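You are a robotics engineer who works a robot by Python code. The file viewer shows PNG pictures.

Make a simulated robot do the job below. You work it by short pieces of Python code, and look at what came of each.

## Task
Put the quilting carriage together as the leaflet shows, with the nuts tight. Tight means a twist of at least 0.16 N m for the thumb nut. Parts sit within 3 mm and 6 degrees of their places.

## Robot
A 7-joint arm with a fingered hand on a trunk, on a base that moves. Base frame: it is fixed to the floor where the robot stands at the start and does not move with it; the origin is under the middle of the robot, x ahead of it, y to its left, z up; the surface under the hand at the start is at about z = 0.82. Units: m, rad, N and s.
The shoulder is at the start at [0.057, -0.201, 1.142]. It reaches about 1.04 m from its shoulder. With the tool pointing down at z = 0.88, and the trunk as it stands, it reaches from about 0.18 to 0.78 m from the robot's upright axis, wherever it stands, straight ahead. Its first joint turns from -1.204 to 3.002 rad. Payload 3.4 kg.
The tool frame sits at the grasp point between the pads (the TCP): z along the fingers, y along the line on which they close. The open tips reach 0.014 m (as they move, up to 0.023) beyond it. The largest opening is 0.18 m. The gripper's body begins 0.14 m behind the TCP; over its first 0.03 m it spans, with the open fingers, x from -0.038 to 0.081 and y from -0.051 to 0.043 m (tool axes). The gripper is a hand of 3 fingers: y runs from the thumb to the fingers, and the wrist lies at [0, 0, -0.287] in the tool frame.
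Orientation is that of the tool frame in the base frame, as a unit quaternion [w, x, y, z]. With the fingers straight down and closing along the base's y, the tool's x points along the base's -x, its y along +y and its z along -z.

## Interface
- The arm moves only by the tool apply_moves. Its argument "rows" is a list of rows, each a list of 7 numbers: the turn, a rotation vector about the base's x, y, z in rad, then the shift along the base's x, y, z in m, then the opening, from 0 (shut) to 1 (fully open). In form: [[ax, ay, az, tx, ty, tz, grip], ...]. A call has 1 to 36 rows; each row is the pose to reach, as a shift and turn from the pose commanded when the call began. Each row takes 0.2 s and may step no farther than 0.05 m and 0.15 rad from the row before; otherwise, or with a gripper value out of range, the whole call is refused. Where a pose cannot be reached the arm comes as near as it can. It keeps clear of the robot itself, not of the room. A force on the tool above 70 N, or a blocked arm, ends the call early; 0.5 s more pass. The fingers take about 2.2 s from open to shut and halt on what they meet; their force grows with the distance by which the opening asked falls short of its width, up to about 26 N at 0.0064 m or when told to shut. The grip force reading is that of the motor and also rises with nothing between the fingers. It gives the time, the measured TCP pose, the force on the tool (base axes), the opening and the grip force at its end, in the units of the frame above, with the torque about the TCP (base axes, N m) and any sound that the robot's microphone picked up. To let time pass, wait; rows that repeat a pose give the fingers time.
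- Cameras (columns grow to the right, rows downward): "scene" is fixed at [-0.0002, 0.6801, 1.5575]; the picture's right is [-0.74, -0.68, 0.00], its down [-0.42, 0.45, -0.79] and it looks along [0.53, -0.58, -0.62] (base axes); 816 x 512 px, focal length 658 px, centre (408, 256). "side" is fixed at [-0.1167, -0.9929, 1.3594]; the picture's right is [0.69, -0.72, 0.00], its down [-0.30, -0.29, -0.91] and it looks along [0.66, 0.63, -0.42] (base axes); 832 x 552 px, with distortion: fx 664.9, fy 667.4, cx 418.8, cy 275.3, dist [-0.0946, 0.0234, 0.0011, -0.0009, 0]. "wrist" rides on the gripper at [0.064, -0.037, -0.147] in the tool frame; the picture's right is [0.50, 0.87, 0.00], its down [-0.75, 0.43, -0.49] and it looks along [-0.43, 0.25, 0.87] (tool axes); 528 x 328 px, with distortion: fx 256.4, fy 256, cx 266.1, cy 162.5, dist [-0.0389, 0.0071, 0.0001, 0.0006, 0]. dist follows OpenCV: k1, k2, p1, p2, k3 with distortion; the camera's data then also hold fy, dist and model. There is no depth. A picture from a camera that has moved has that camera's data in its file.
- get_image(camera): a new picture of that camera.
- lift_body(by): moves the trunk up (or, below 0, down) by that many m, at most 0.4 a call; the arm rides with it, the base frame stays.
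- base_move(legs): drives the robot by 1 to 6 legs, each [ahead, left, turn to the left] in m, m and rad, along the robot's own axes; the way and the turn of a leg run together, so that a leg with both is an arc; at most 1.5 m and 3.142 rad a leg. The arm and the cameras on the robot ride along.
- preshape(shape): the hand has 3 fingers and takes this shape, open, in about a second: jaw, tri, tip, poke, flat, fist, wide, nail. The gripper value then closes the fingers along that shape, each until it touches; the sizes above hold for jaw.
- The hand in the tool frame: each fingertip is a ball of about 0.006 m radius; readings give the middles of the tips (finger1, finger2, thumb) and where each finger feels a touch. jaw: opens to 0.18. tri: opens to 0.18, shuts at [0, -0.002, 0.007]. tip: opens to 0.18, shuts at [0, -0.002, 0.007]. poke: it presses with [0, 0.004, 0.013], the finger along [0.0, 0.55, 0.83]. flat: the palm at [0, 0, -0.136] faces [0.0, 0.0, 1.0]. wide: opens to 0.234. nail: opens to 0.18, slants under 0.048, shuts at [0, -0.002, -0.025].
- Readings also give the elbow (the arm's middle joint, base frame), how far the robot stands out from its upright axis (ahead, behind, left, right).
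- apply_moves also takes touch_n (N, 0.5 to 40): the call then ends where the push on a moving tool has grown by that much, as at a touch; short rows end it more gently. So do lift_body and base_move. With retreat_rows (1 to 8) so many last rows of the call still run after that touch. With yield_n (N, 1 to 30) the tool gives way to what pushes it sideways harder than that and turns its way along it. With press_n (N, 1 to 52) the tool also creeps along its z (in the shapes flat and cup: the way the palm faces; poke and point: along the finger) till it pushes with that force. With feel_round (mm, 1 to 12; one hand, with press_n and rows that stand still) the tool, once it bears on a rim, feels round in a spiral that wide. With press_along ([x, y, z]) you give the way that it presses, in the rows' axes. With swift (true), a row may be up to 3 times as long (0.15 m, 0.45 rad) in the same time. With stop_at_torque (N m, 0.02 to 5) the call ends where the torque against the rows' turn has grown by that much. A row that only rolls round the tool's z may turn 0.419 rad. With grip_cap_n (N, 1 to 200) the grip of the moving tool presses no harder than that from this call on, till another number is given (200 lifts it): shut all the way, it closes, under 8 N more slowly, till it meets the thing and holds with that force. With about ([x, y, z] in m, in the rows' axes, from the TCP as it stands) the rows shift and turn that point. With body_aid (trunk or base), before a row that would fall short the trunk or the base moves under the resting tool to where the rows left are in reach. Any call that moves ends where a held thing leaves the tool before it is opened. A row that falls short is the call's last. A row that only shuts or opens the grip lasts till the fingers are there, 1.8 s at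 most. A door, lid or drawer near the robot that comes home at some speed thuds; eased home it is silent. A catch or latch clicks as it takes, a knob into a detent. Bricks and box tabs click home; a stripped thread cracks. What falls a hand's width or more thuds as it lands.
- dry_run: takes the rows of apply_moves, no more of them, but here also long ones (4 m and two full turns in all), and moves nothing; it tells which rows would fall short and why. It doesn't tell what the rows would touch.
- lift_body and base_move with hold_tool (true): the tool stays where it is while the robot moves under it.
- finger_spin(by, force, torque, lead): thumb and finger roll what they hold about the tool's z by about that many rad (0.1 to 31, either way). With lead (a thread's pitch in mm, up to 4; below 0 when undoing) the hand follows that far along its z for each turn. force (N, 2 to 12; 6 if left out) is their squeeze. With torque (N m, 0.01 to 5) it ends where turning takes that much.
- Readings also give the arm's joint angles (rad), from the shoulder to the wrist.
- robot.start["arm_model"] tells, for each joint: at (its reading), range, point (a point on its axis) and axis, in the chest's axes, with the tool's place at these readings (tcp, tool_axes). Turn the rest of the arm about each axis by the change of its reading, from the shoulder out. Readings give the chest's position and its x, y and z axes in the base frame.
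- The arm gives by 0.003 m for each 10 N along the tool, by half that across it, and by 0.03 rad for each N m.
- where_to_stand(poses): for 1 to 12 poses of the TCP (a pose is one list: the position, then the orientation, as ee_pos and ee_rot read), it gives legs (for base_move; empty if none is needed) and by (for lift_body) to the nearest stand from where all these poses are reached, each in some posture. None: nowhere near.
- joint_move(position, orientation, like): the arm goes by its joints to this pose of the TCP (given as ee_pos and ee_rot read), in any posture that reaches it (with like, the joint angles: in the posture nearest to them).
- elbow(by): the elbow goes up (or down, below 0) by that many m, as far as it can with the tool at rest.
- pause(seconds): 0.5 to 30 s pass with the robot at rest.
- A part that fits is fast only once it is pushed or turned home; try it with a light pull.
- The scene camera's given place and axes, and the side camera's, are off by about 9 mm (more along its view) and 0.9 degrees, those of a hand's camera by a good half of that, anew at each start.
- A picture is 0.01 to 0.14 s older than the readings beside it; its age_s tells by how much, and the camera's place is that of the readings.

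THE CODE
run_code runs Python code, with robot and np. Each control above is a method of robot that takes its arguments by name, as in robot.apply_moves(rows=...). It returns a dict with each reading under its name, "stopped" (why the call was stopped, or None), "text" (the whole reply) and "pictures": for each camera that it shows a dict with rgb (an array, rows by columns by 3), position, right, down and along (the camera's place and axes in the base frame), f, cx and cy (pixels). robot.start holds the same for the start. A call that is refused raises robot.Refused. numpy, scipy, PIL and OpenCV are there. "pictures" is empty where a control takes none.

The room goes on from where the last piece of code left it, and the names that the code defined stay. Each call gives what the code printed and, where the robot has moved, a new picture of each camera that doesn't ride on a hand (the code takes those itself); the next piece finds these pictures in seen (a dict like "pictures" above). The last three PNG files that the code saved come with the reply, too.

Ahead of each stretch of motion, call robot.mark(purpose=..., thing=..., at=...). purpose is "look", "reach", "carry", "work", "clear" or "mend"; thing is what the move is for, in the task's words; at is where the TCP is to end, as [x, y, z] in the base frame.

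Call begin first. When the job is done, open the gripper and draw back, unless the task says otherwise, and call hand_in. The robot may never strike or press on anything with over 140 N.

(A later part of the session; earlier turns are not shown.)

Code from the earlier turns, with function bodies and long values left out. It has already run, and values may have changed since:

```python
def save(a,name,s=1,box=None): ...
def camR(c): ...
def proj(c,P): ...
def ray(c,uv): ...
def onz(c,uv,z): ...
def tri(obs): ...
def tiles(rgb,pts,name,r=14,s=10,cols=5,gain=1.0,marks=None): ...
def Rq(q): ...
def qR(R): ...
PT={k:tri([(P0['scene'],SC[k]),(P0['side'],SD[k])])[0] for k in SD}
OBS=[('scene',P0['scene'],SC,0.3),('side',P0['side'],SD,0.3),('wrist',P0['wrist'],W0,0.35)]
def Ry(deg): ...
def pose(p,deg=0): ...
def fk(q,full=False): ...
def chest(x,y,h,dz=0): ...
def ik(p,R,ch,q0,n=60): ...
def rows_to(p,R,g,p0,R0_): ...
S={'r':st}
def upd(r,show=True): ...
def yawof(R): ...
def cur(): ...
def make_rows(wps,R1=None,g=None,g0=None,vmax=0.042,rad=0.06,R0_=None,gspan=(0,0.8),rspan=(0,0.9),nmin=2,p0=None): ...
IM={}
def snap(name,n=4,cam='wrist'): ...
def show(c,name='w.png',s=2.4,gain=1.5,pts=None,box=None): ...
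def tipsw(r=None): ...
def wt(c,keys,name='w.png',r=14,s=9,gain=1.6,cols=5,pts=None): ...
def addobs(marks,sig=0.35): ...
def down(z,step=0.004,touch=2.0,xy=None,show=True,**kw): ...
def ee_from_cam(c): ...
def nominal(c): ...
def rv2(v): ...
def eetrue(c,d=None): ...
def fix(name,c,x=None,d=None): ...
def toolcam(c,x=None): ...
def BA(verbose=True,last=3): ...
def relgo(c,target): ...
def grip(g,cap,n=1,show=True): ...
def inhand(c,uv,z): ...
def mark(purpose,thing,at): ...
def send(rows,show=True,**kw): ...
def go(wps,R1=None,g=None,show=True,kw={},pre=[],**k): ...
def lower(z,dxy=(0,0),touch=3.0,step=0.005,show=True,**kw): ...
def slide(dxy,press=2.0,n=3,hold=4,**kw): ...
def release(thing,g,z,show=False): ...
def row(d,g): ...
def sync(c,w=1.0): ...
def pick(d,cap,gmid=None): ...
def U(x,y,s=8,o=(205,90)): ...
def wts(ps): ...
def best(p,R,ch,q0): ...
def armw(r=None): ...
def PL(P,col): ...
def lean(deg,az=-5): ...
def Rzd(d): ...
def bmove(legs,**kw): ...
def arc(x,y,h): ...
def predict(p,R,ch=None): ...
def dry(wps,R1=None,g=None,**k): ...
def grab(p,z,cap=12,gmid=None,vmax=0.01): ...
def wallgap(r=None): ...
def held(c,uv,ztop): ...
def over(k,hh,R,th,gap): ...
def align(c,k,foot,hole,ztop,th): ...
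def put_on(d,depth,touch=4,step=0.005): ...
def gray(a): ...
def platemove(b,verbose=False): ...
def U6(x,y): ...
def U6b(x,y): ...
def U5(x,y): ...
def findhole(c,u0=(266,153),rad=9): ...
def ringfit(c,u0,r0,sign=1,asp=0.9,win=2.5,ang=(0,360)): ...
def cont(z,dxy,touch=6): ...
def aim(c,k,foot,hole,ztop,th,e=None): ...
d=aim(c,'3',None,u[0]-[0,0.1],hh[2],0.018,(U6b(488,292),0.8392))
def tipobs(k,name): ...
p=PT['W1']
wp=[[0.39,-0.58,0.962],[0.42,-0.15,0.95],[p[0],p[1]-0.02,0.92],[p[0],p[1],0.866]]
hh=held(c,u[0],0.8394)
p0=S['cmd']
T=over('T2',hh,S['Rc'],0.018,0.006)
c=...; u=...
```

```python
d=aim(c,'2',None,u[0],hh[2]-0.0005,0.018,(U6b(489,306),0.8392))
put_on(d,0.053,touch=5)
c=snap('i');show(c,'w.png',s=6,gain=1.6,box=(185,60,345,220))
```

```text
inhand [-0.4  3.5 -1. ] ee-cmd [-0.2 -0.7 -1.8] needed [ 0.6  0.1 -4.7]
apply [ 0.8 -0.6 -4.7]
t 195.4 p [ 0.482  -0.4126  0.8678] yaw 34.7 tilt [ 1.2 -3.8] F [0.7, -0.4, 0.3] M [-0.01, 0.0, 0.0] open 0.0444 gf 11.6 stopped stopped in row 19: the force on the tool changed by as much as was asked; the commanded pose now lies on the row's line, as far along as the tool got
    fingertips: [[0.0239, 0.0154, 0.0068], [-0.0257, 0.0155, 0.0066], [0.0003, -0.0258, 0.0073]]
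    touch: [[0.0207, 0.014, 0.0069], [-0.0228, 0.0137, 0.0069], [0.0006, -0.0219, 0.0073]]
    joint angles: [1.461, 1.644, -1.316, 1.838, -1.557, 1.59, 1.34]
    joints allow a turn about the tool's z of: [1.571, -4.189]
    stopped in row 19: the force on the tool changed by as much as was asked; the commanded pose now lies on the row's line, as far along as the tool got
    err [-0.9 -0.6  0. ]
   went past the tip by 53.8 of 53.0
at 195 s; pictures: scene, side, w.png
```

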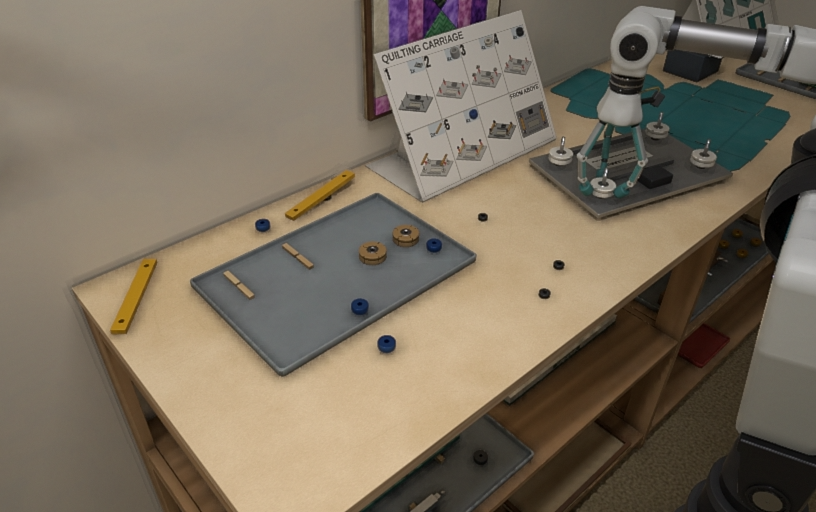

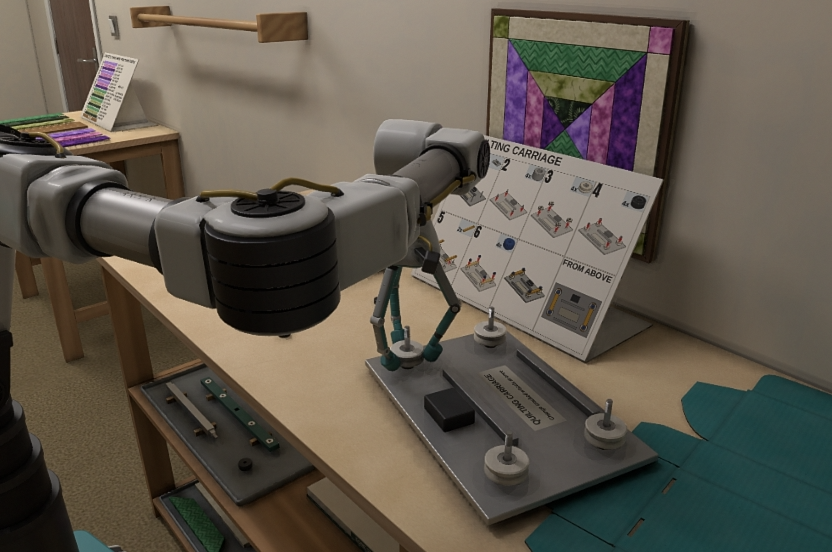

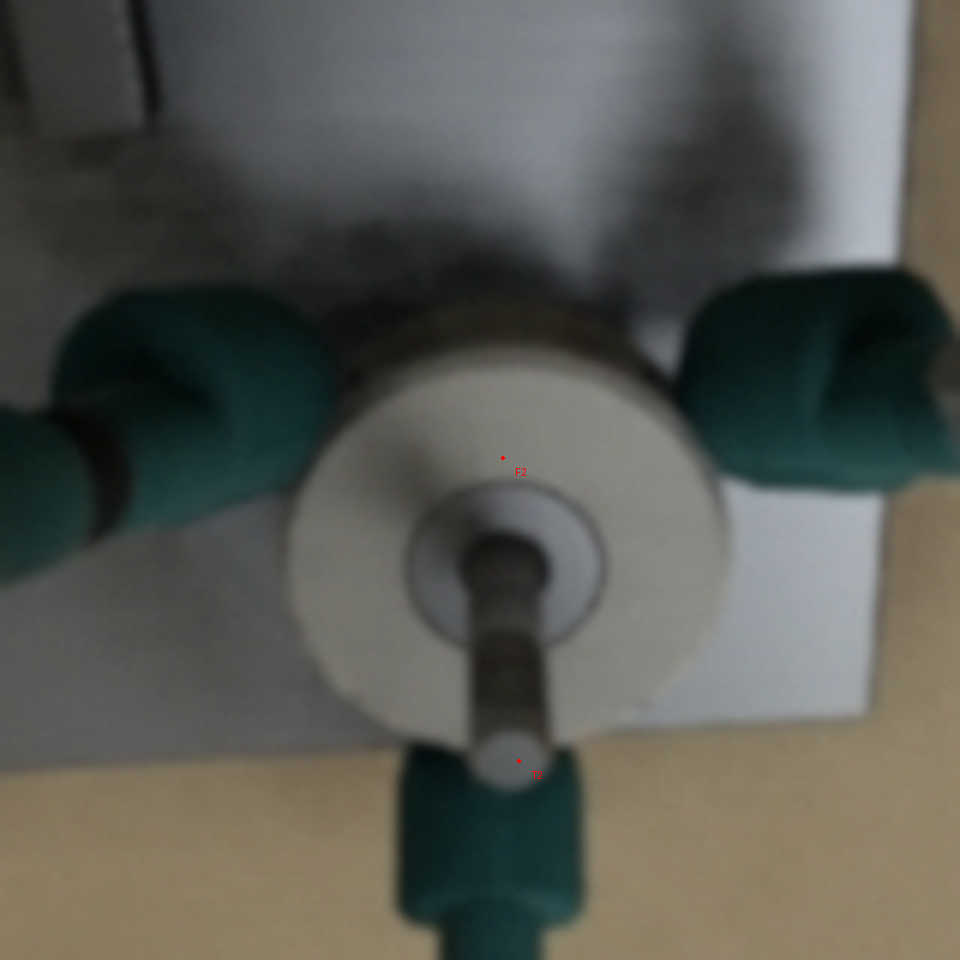

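```python
OBS.append(('wrist',c,{'T2':U6b(511,759)},0.3))
release('white wheel',0.36,0.935);tipobs('T2','rT2b')
p=PT['K2'];print(p,PT['K1'],PT['K3']);mark('reach','black spacer',[p[0],p[1],0.835])
go([[0.465,-0.34,0.952],[p[0],p[1]-0.01,0.92],[p[0],p[1],0.858]],Ry(35),0.175,rad=0.05,vmax=0.04,gspan=(0.15,0.8))
c=snap('hK2',n=6);show(c,'w.png',s=8,gain=1.8,box=(205,85,325,190))
```

```text
T2 (array([269.47844335, 135.05483401]), np.float64(5.61), 0.09, 48) [-0.4 -0.6]
[ 0.42801516 -0.17752025  0.82940645] [ 0.6185401  -0.20258277  0.82940974] [ 0.40279436 -0.09460174  0.82943471]
t 200.6 p [ 0.4268 -0.178   0.8599] yaw 34.7 tilt [ 1.2 -3.8] F [1.0, 0.1, -0.2] M [0.01, -0.01, 0.01] open 0.03 gf 0.0 stopped None
    fingertips: [[0.0175, 0.0115, 0.007], [-0.0196, 0.011, 0.0072], [-0.0004, -0.0214, 0.0079]]
    joint angles: [1.415, 1.227, -1.248, 2.196, -1.614, 1.681, 2.094]
    joints allow a turn about the tool's z of: [0.873, -5.061]
    err [-1.2 -0.5  1.9]
at 201 s; pictures: scene, side, w.png
```

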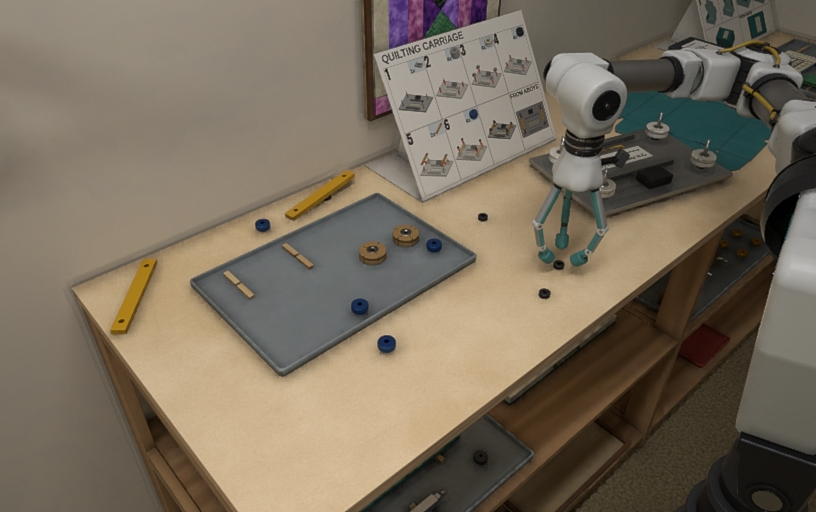

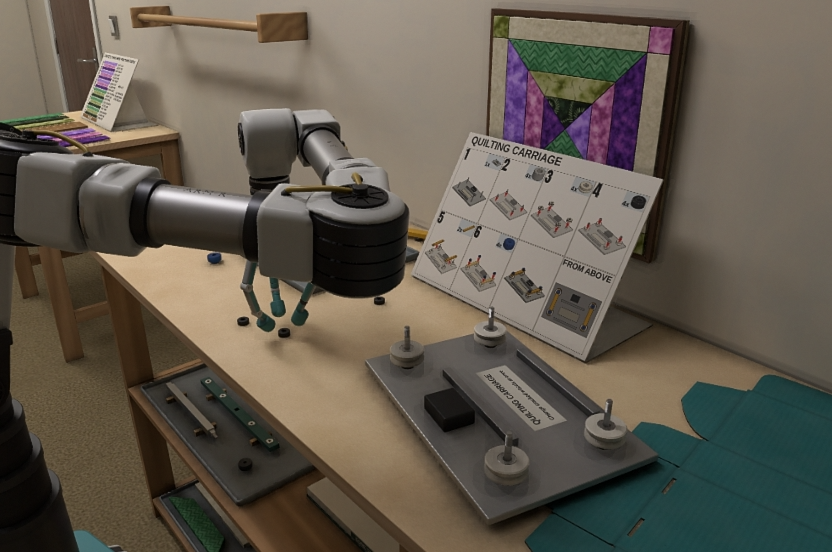

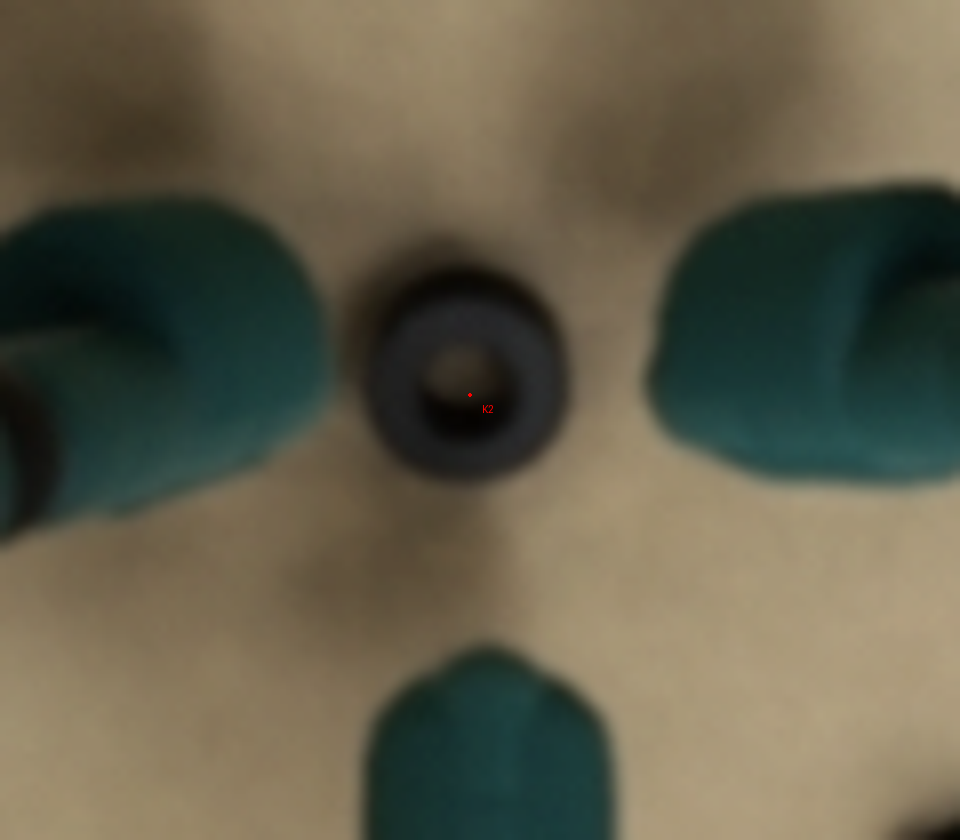

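```python
def U8(x,y): return (205+x/8,85+y/8)
OBS.append(('wrist',c,{'K2':U8(468,392)},0.3));BA(last=1);sync(c,0.7)
def grab_low(p,cap=8):
    t=np.array([p[0],p[1],0.0]);t[:2]-=(S['Rc']@[0,0,0.007])[:2];d=t-S['cmd'];z0=S['cmd'][2]
    zs=list(np.arange(z0-0.004,0.8395,-0.005))+[0.8385,0.837,0.836,0.835,0.834,0.833,0.832]
    send([row([d[0]*min(1,(i+1)/2),d[1]*min(1,(i+1)/2),z-z0],S['g']) for i,z in enumerate(zs)],touch_n=1.5)
    if cur()[0][2]>0.8375: print('stopped high');return False
    send([row([0,0,0],0)],grip_cap_n=cap);return True
grab_low(PT['K2'])
c=snap('gK2',n=6);show(c,'w.png',s=8,gain=2.6,box=(205,85,325,190),pts={})
```

```text
wrist [ 10.9 -11.1  -0.7  -1.5  -2.6  -2.3] [1.1 0.9 0.7 0.4 0.5 0.6]
wrist 1 rms 0.02 K2 [0. 0.] [ 0.  -0.   0.   0.   0.1  0. ]
t 203.3 p [ 0.4281 -0.1782  0.8348] yaw 34.7 tilt [ 1.2 -3.8] F [-0.6, -0.9, 1.3] M [-0.03, -0.02, 0.03] open 0.0302 gf 0.1 stopped stopped in row 11: the force on the tool changed by as much as was asked; the commanded pose now lies on the row's line, as far along as the tool got
    fingertips: [[0.019, 0.0115, 0.0069], [-0.0196, 0.011, 0.0072], [-0.0004, -0.0214, 0.0079]]
    touch: [-, -, [0.0008, -0.0231, 0.0151]]
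    joint angles: [1.41, 1.23, -1.309, 2.189, -1.656, 1.625, 2.089]
    joints allow a turn about the tool's z of: [0.873, -5.061]
    stopped in row 11: the force on the tool changed by as much as was asked; the commanded pose now lies on the row's line, as far along as the tool got
    err [-0.1 -0.6  0. ]
t 204.9 p [ 0.4281 -0.1783  0.8345] yaw 34.7 tilt [ 1.2 -3.8] F [0.6, 0.0, -0.4] M [0.0, -0.01, 0.01] open 0.0185 gf 8.5 stopped None
    mean force: [-0.18, 0.28, 0.54]
    fingertips: [[0.011, 0.0057, 0.007], [-0.0118, 0.0071, 0.0064], [0.0006, -0.0143, 0.0065]]
    touch: [[0.0073, 0.0054, 0.0064], [-0.0091, 0.0053, 0.0069], [-0.0004, -0.01, 0.0059]]
    joint angles: [1.408, 1.23, -1.309, 2.189, -1.656, 1.625, 2.089]
    joints allow a turn about the tool's z of: [0.873, -5.061]
    err [-0.1 -0.7 -0.3]
at 205 s; pictures: scene, side, w.png
```

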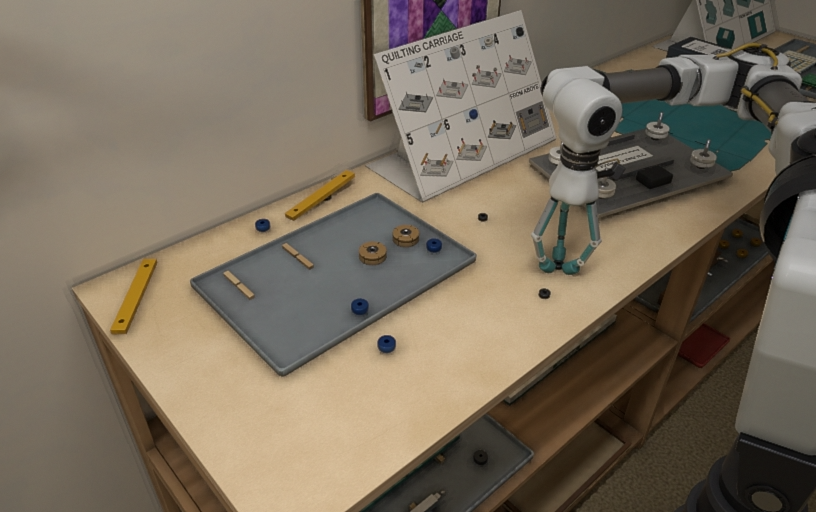

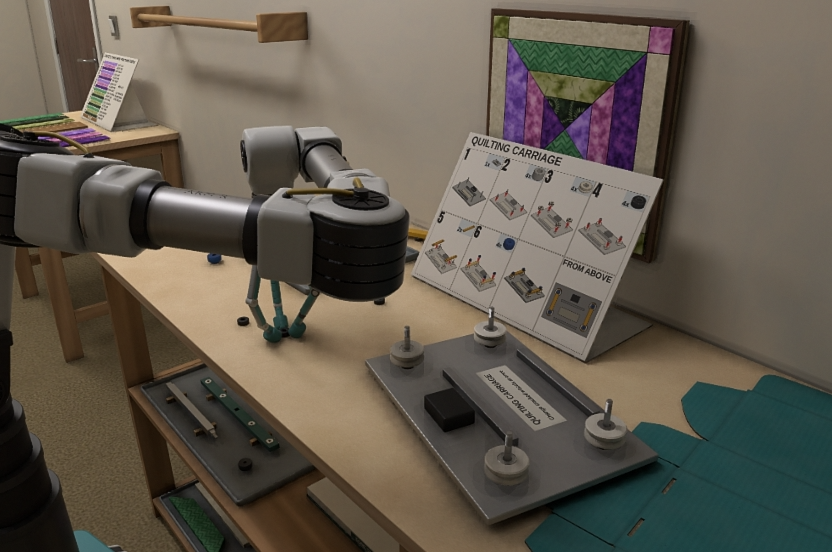

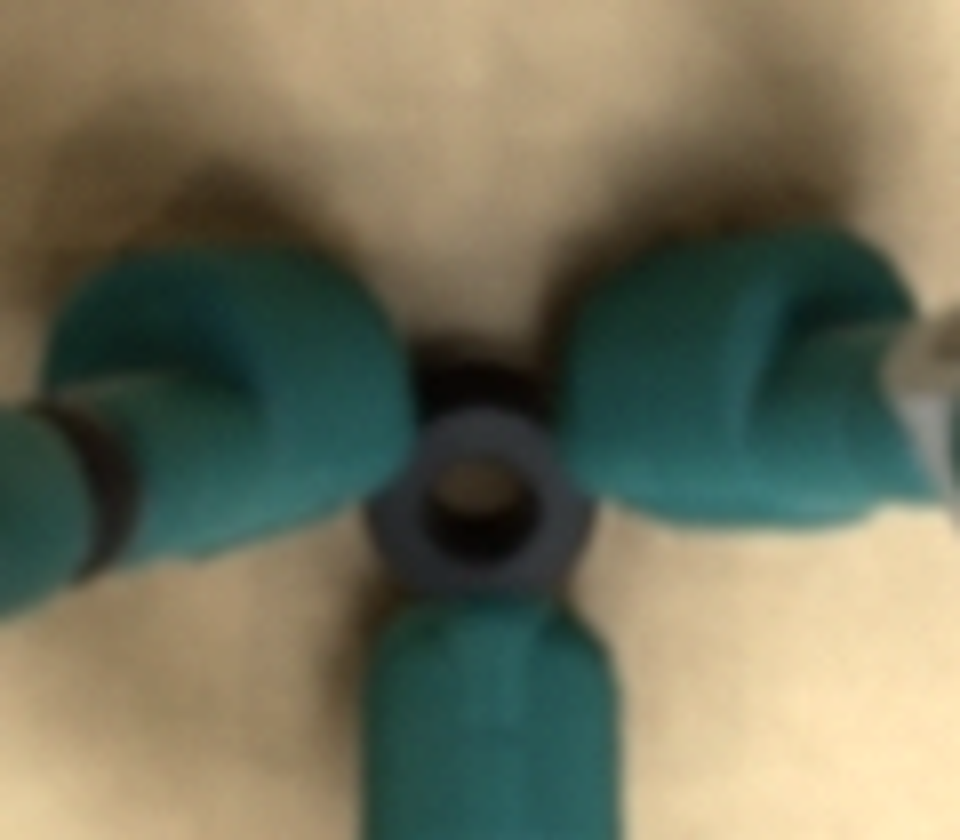

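```python
hh=held(c,U8(481,512),0.8292);sync(c,0.6);p0=S['cmd'];T=over('T2',hh,S['Rc'],0.008,0.006)
mark('carry','black spacer',T-[0,0,0.041])
go([p0+[0,0,0.07],[0.465,-0.33,0.955],[T[0],T[1],0.958],T],rad=0.04,vmax=0.04)
c=snap('hT2',n=6);show(c,'w.png',s=8,gain=2.2,box=(205,85,325,190))
```

```text
in hand [-0.8  0.1  4.8]
t 207.8 p [ 0.4783 -0.4099  0.9226] yaw 34.8 tilt [ 0.6 -1.9] F [0.5, 0.3, 0.1] M [-0.02, 0.0, 0.03] open 0.0186 gf 7.9 stopped None
    fingertips: [[0.011, 0.0057, 0.007], [-0.0118, 0.0071, 0.0064], [0.0006, -0.0143, 0.0065]]
    touch: [[0.008, 0.0051, 0.0067], [-0.0096, 0.0053, 0.0068], [0.0001, -0.01, 0.0054]]
    joint angles: [1.438, 1.635, -1.15, 1.836, -1.52, 1.728, 1.351]
    joints allow a turn about the tool's z of: [1.571, -4.189]
    err [-2.1 -0.4 -0.2]
at 208 s; pictures: scene, side, w.png
```

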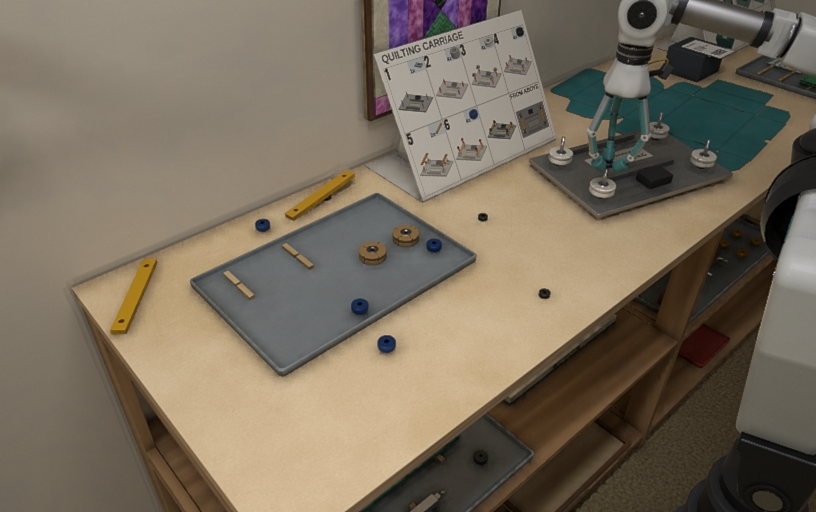

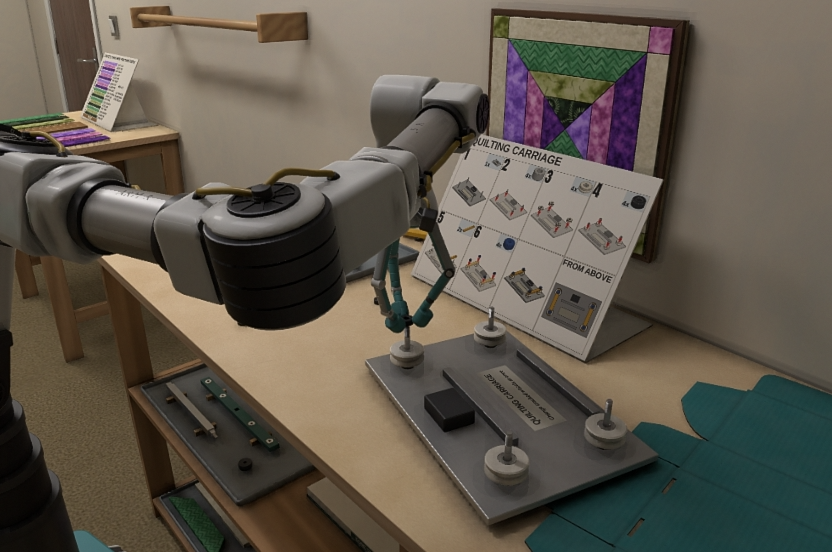

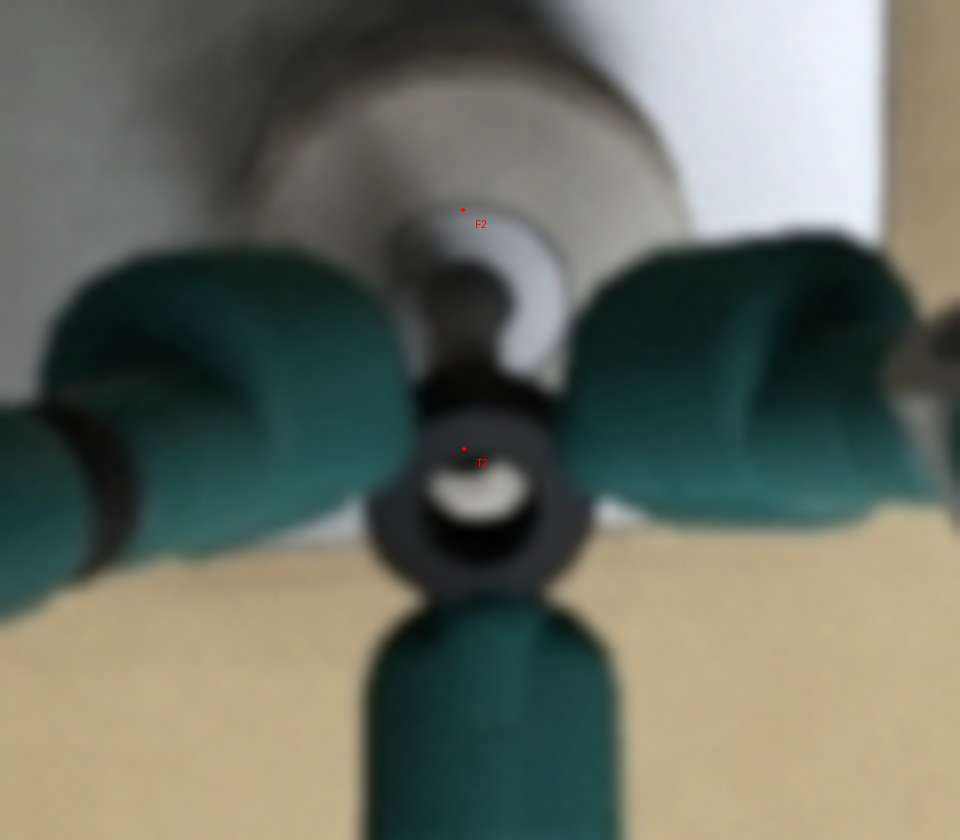

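```python
d=aim(c,'2',None,U8(482,513),hh[2],0.008,(U8(464,303),0.8692))
put_on(d,0.035,touch=3.5)
c=snap('i');show(c,'w.png',s=8,gain=2.2,box=(205,85,325,190))
```

```text
inhand [-0.8  0.2  4.8] ee-cmd [-1.5  0.2 -0.6] needed [ 1.6 -0.3 -5.4]
apply [ 1.1 -0.4 -5.4]
t 210.6 p [ 0.4811 -0.4093  0.9007] yaw 34.7 tilt [ 0.6 -1.9] F [-1.7, 1.3, -1.0] M [0.01, 0.02, -0.01] open 0.0192 gf 8.0 stopped stopped in row 12: the force on the tool changed by as much as was asked; the commanded pose now lies on the row's line, as far along as the tool got
    fingertips: [[0.011, 0.0057, 0.007], [-0.0119, 0.0072, 0.0052], [0.0006, -0.0143, 0.0065]]
    touch: [[0.0079, 0.0042, 0.0072], [-0.0089, 0.0034, 0.006], [-0.0001, -0.0099, 0.0062]]
    joint angles: [1.398, 1.641, -1.173, 1.836, -1.532, 1.667, 1.346]
    joints allow a turn about the tool's z of: [1.571, -4.189]
    stopped in row 12: the force on the tool changed by as much as was asked; the commanded pose now lies on the row's line, as far along as the tool got
    err [-0.4  0.6  0. ]
   went past the tip by 16.5 of 35.0
at 211 s; pictures: scene, side, w.png
```

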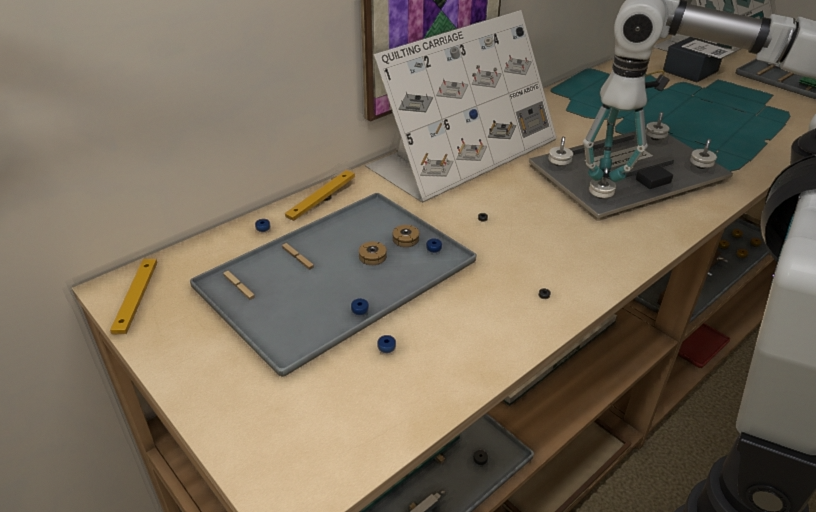

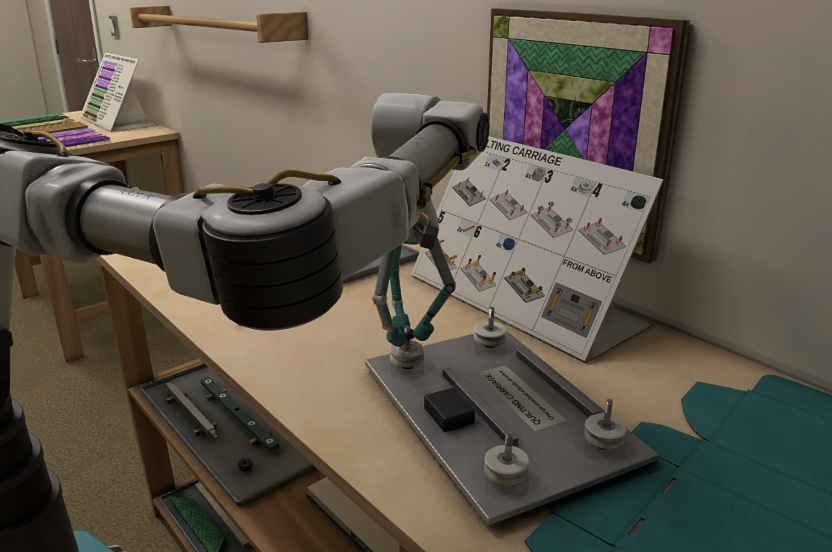

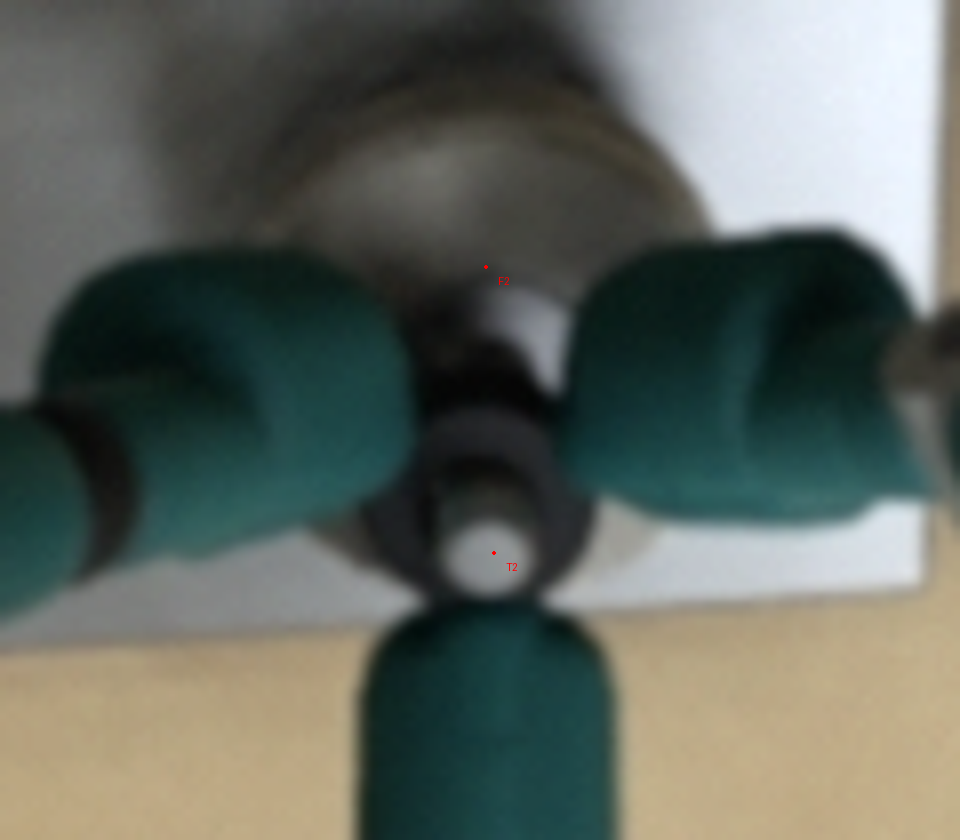

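```python
z0=cur()[0][2]
slide((-0.0008,0.0005),press=1.5,n=2,hold=5)
c=snap('i');print(eetrue(c)[0][2]-z0,S['r']['text'].count('mean'))
if abs(S['r']['mean force'][2])<0.8: cont(0.879,(0,0),touch=3.5)
c=snap('i');show(c,'w.png',s=8,gain=2.2,box=(205,85,325,190))
```

```text
t 212.2 p [ 0.481  -0.4092  0.8982] yaw 34.7 tilt [ 1.2 -3.8] F [-0.4, 0.4, -0.1] M [-0.02, -0.03, -0.01] open 0.0188 gf 7.8 stopped None
    mean force: [-0.33, -0.42, 0.22]
    fingertips: [[0.011, 0.0057, 0.007], [-0.0114, 0.0071, 0.0068], [0.0009, -0.0149, 0.0057]]
    touch: [[0.0085, 0.0038, 0.0067], [-0.0088, 0.0034, 0.0064], [0.0, -0.0104, 0.0051]]
    joint angles: [1.393, 1.642, -1.176, 1.843, -1.534, 1.658, 1.351]
    joints allow a turn about the tool's z of: [1.571, -4.189]
    err [0.3 0.2 0. ]
-0.003052133480210162 1
t 214.2 p [ 0.4806 -0.408   0.883 ] yaw 34.8 tilt [ 0.6 -1.9] F [-1.4, -0.3, 2.3] M [0.0, -0.02, 0.0] open 0.019 gf 7.9 stopped stopped in row 7: the force on the tool changed by as much as was asked; the commanded pose now lies on the row's line, as far along as the tool got
    fingertips: [[0.0113, 0.0059, 0.0061], [-0.0124, 0.0065, 0.0065], [0.0009, -0.0149, 0.0057]]
    touch: [[0.0079, 0.0047, 0.0062], [-0.0104, 0.0042, 0.0082], [0.0, -0.0114, 0.0057]]
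    joint angles: [1.367, 1.644, -1.194, 1.843, -1.541, 1.616, 1.347]
    joints allow a turn about the tool's z of: [1.571, -4.189]
    stopped in row 7: the force on the tool changed by as much as was asked; the commanded pose now lies on the row's line, as far along as the tool got
    err [-0.1  1.4  0. ]
at 214 s; pictures: scene, side, w.png
```

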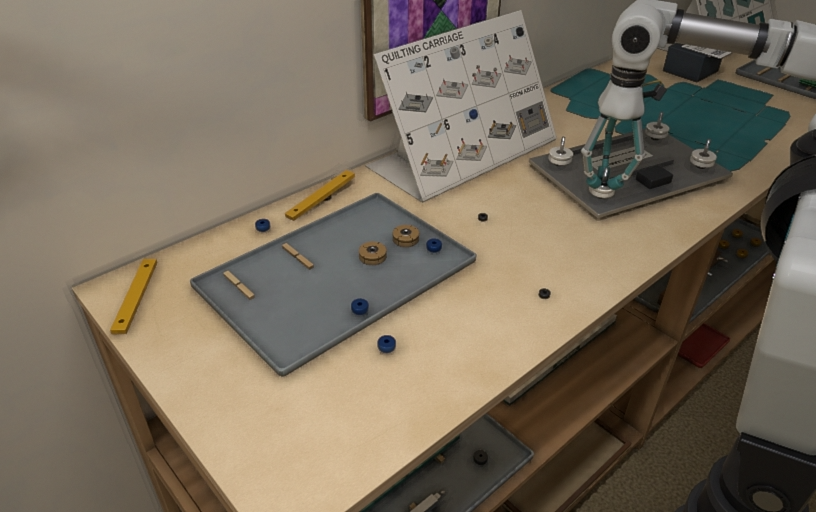

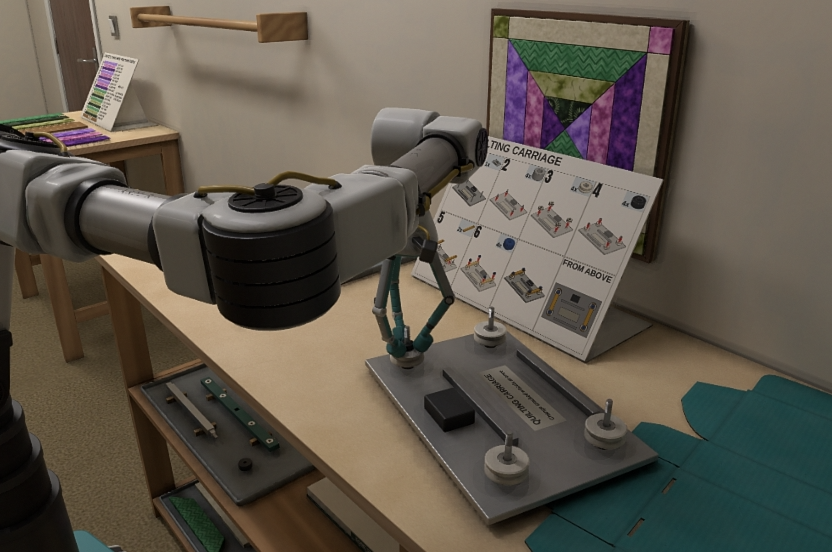

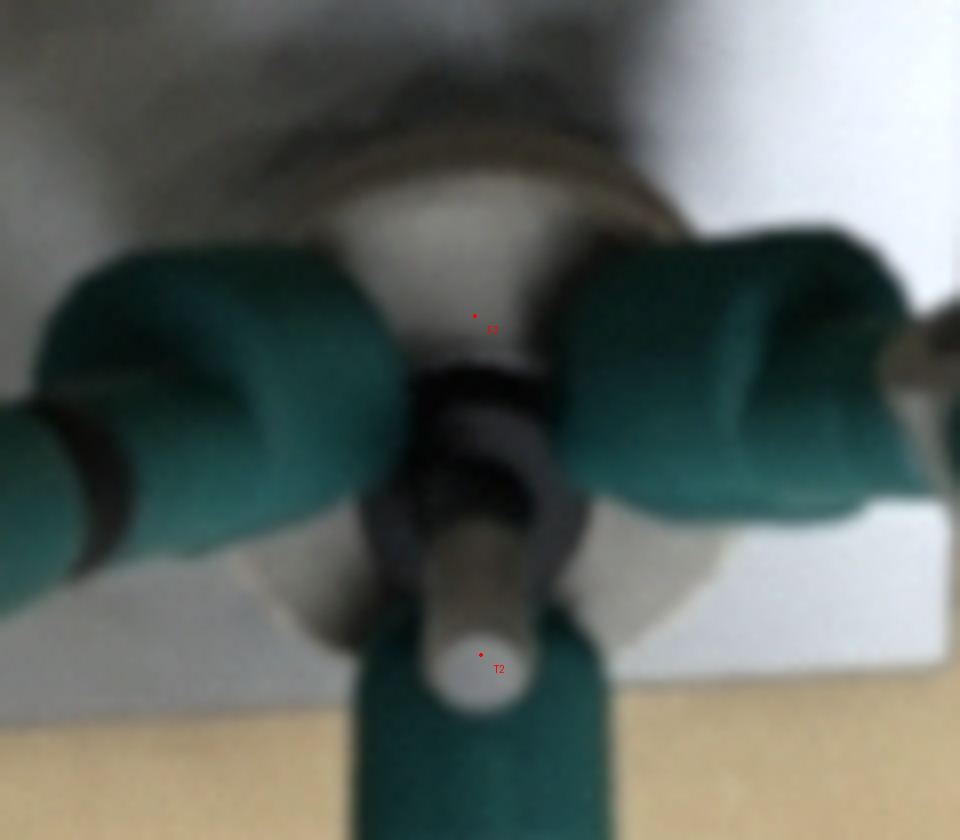

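```python
release('black spacer',0.175,0.935);c=snap('rT2c',n=4);sync(c,0.7)
p=PT['K3'];mark('reach','black spacer',[p[0],p[1],0.835])
go([[0.465,-0.34,0.952],[p[0]+0.003,p[1]-0.012,0.915],[p[0],p[1],0.856]],Ry(35),0.175,rad=0.05,vmax=0.042)
c=snap('hK3',n=6);show(c,'w.png',s=8,gain=1.8,box=(205,85,325,190));show(IM['rT2c'],'r.png',s=6,gain=2,box=(185,60,345,220))
```

```text
t 219.3 p [ 0.4014 -0.0959  0.8566] yaw 34.8 tilt [ 1.2 -3.8] F [0.6, 0.3, -0.2] M [-0.04, 0.02, -0.03] open 0.032 gf 0.1 stopped None
    fingertips: [[0.0189, 0.0113, 0.0065], [-0.0194, 0.0112, 0.0068], [0.0001, -0.0222, 0.0063]]
    joint angles: [1.386, 0.969, -1.218, 2.227, -1.653, 1.759, 2.365]
    joints allow a turn about the tool's z of: [0.524, -5.236]
    err [-1.6 -1.3  0.6]
at 219 s; pictures: scene, side, w.png, r.png
```

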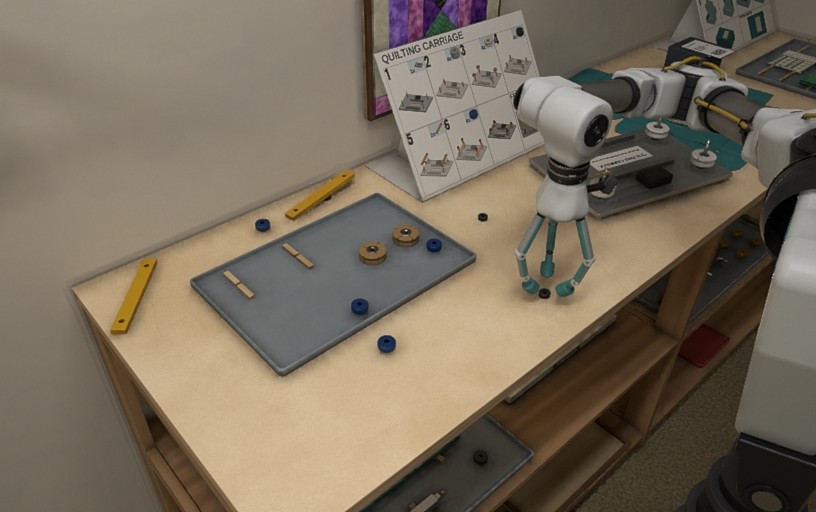

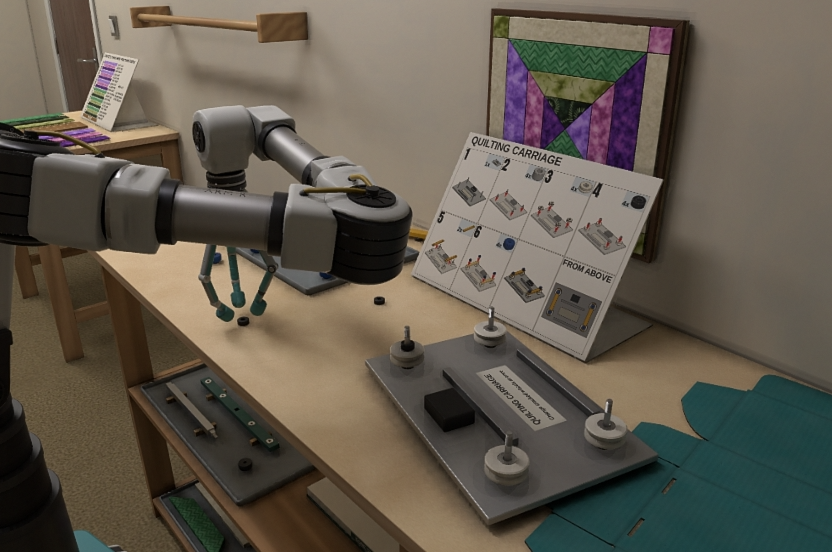

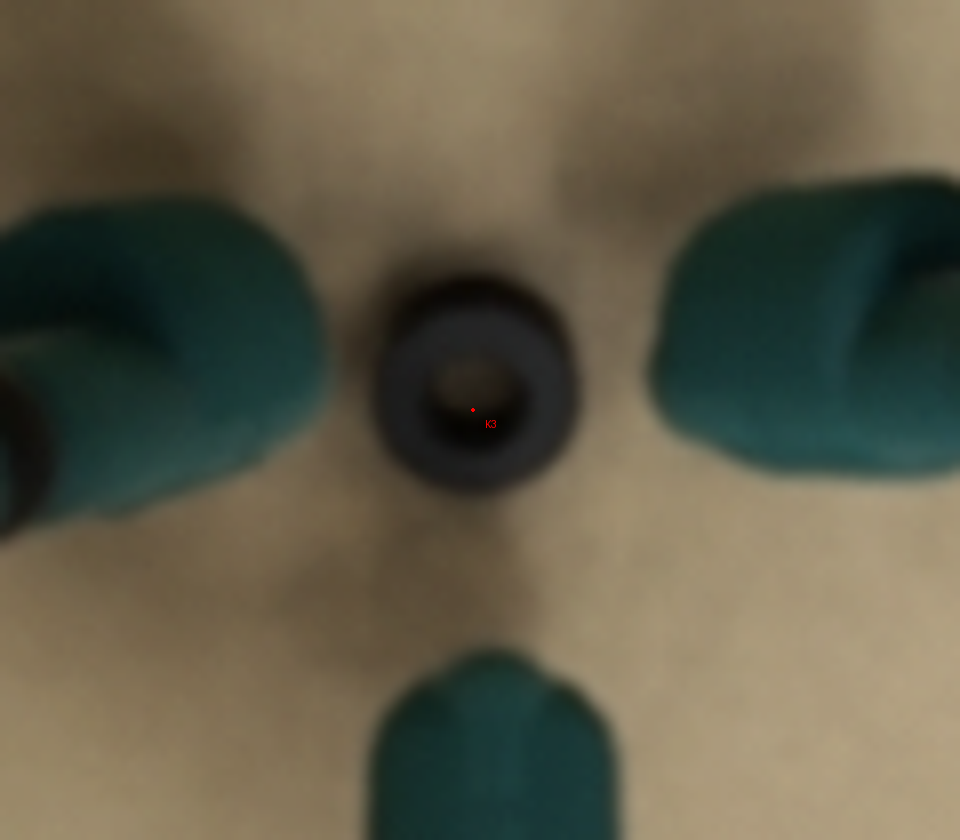

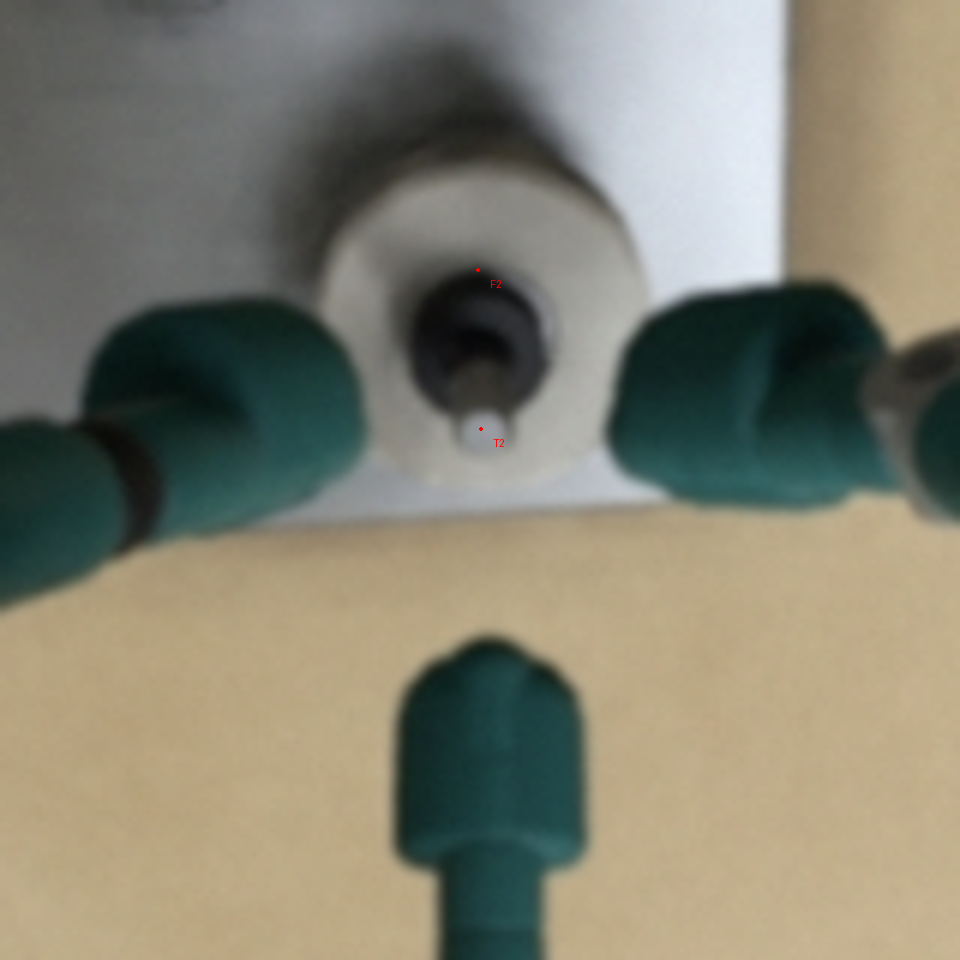

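```python
OBS.append(('wrist',IM['rT2c'],{'T2':U6b(484,431)},0.3))
OBS.append(('wrist',c,{'K3':U8(477,402)},0.3));BA(last=1);sync(c,0.7)
grab_low(PT['K3'])
c=snap('gK3',n=6);show(c,'w.png',s=8,gain=2.6,box=(205,85,325,190),pts={})
```

```text
wrist [ 10.9 -11.   -0.6  -1.5  -2.7  -2.4] [1.1 0.9 0.7 0.4 0.5 0.6]
wrist 1 rms 0.09 K3 [-0.1  0.1] [ 0.  -0.   0.   0.3  0.2  0.1]
t 221.9 p [ 0.4027 -0.0952  0.8348] yaw 34.9 tilt [ 0.6 -1.9] F [-0.5, -0.7, 2.1] M [0.01, -0.01, 0.04] open 0.0315 gf 0.0 stopped stopped in row 10: the force on the tool changed by as much as was asked; the commanded pose now lies on the row's line, as far along as the tool got
    fingertips: [[0.0189, 0.0113, 0.0065], [-0.0184, 0.0112, 0.0077], [0.0001, -0.0222, 0.0063]]
    touch: [[0.0196, 0.0126, 0.0152], [-0.0191, 0.0108, 0.0153], -]
    joint angles: [1.346, 0.974, -1.237, 2.222, -1.702, 1.728, 2.349]
    joints allow a turn about the tool's z of: [0.698, -5.236]
    stopped in row 10: the force on the tool changed by as much as was asked; the commanded pose now lies on the row's line, as far along as the tool got
    err [-0.  -0.2  0. ]
t 223.2 p [ 0.4029 -0.0951  0.8344] yaw 34.8 tilt [ 0.6 -1.9] F [0.4, -0.7, 0.5] M [-0.01, -0.03, -0.01] open 0.0172 gf 8.4 stopped None
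    mean force: [-0.51, 0.2, 2.13]
    fingertips: [[0.0119, 0.007, 0.0063], [-0.0116, 0.007, 0.0069], [-0.0001, -0.0133, 0.0055]]
    touch: [[0.0088, 0.0059, 0.0073], [-0.0087, 0.0051, 0.0072], [0.0001, -0.0093, 0.0059]]
    joint angles: [1.346, 0.974, -1.237, 2.222, -1.702, 1.726, 2.349]
    joints allow a turn about the tool's z of: [0.698, -5.236]
    err [ 0.2 -0.1 -0.4]
at 223 s; pictures: scene, side, w.png
```

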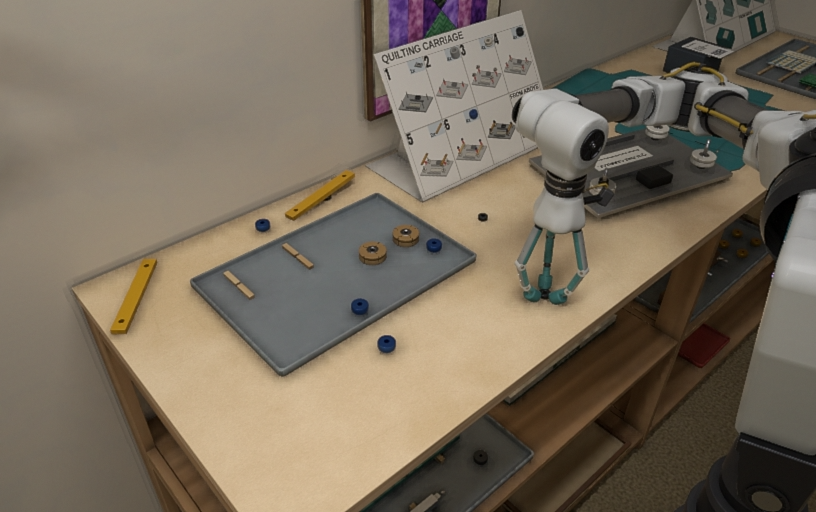

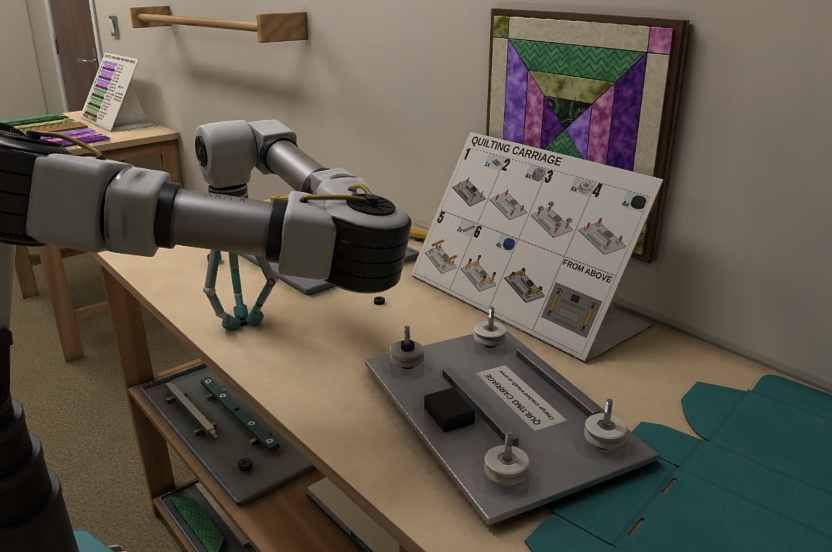

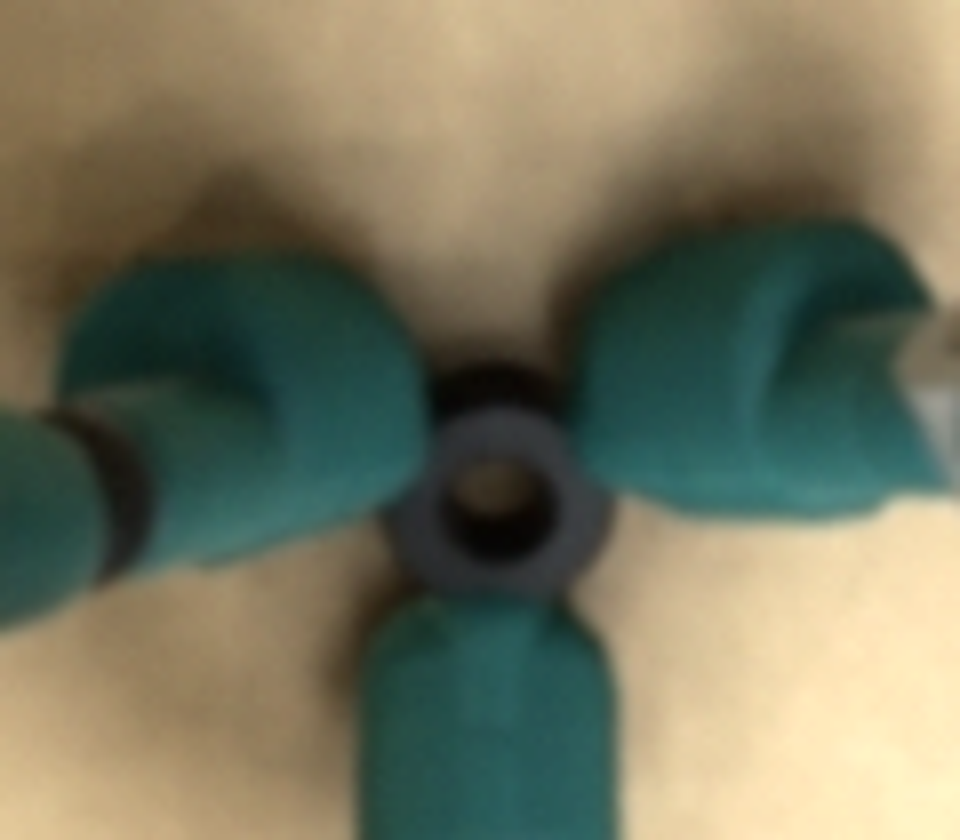

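```python
hh=held(c,U8(498,511),0.8292);sync(c,0.6);p0=S['cmd'];T=over('T3',hh,S['Rc'],0.008,0.006)
mark('carry','black spacer',T-[0,0,0.041])
go([p0+[0,0,0.07],[0.405,-0.33,0.955],[T[0],T[1],0.96],T],rad=0.04,vmax=0.044)
c=snap('hT3',n=6);show(c,'w.png',s=8,gain=2.2,box=(205,85,325,190))
```

```text
in hand [0.2 1.2 4.5]
t 227.4 p [ 0.3862 -0.6624  0.9237] yaw 34.9 tilt [ 3.7 -5.1] F [-0.5, 0.5, -0.7] M [-0.01, 0.05, -0.01] open 0.0172 gf 8.0 stopped None
    fingertips: [[0.0119, 0.007, 0.0063], [-0.0116, 0.007, 0.0069], [-0.0001, -0.0133, 0.0055]]
    touch: [[0.0081, 0.0068, 0.0068], [-0.0092, 0.0059, 0.0069], [-0.0001, -0.0095, 0.0059]]
    joint angles: [1.433, 1.974, -1.276, 1.442, -1.489, 1.637, 0.628]
    joints allow a turn about the tool's z of: [2.443, -3.491]
    err [ 1. -1.  1.]
at 227 s; pictures: scene, side, w.png
```

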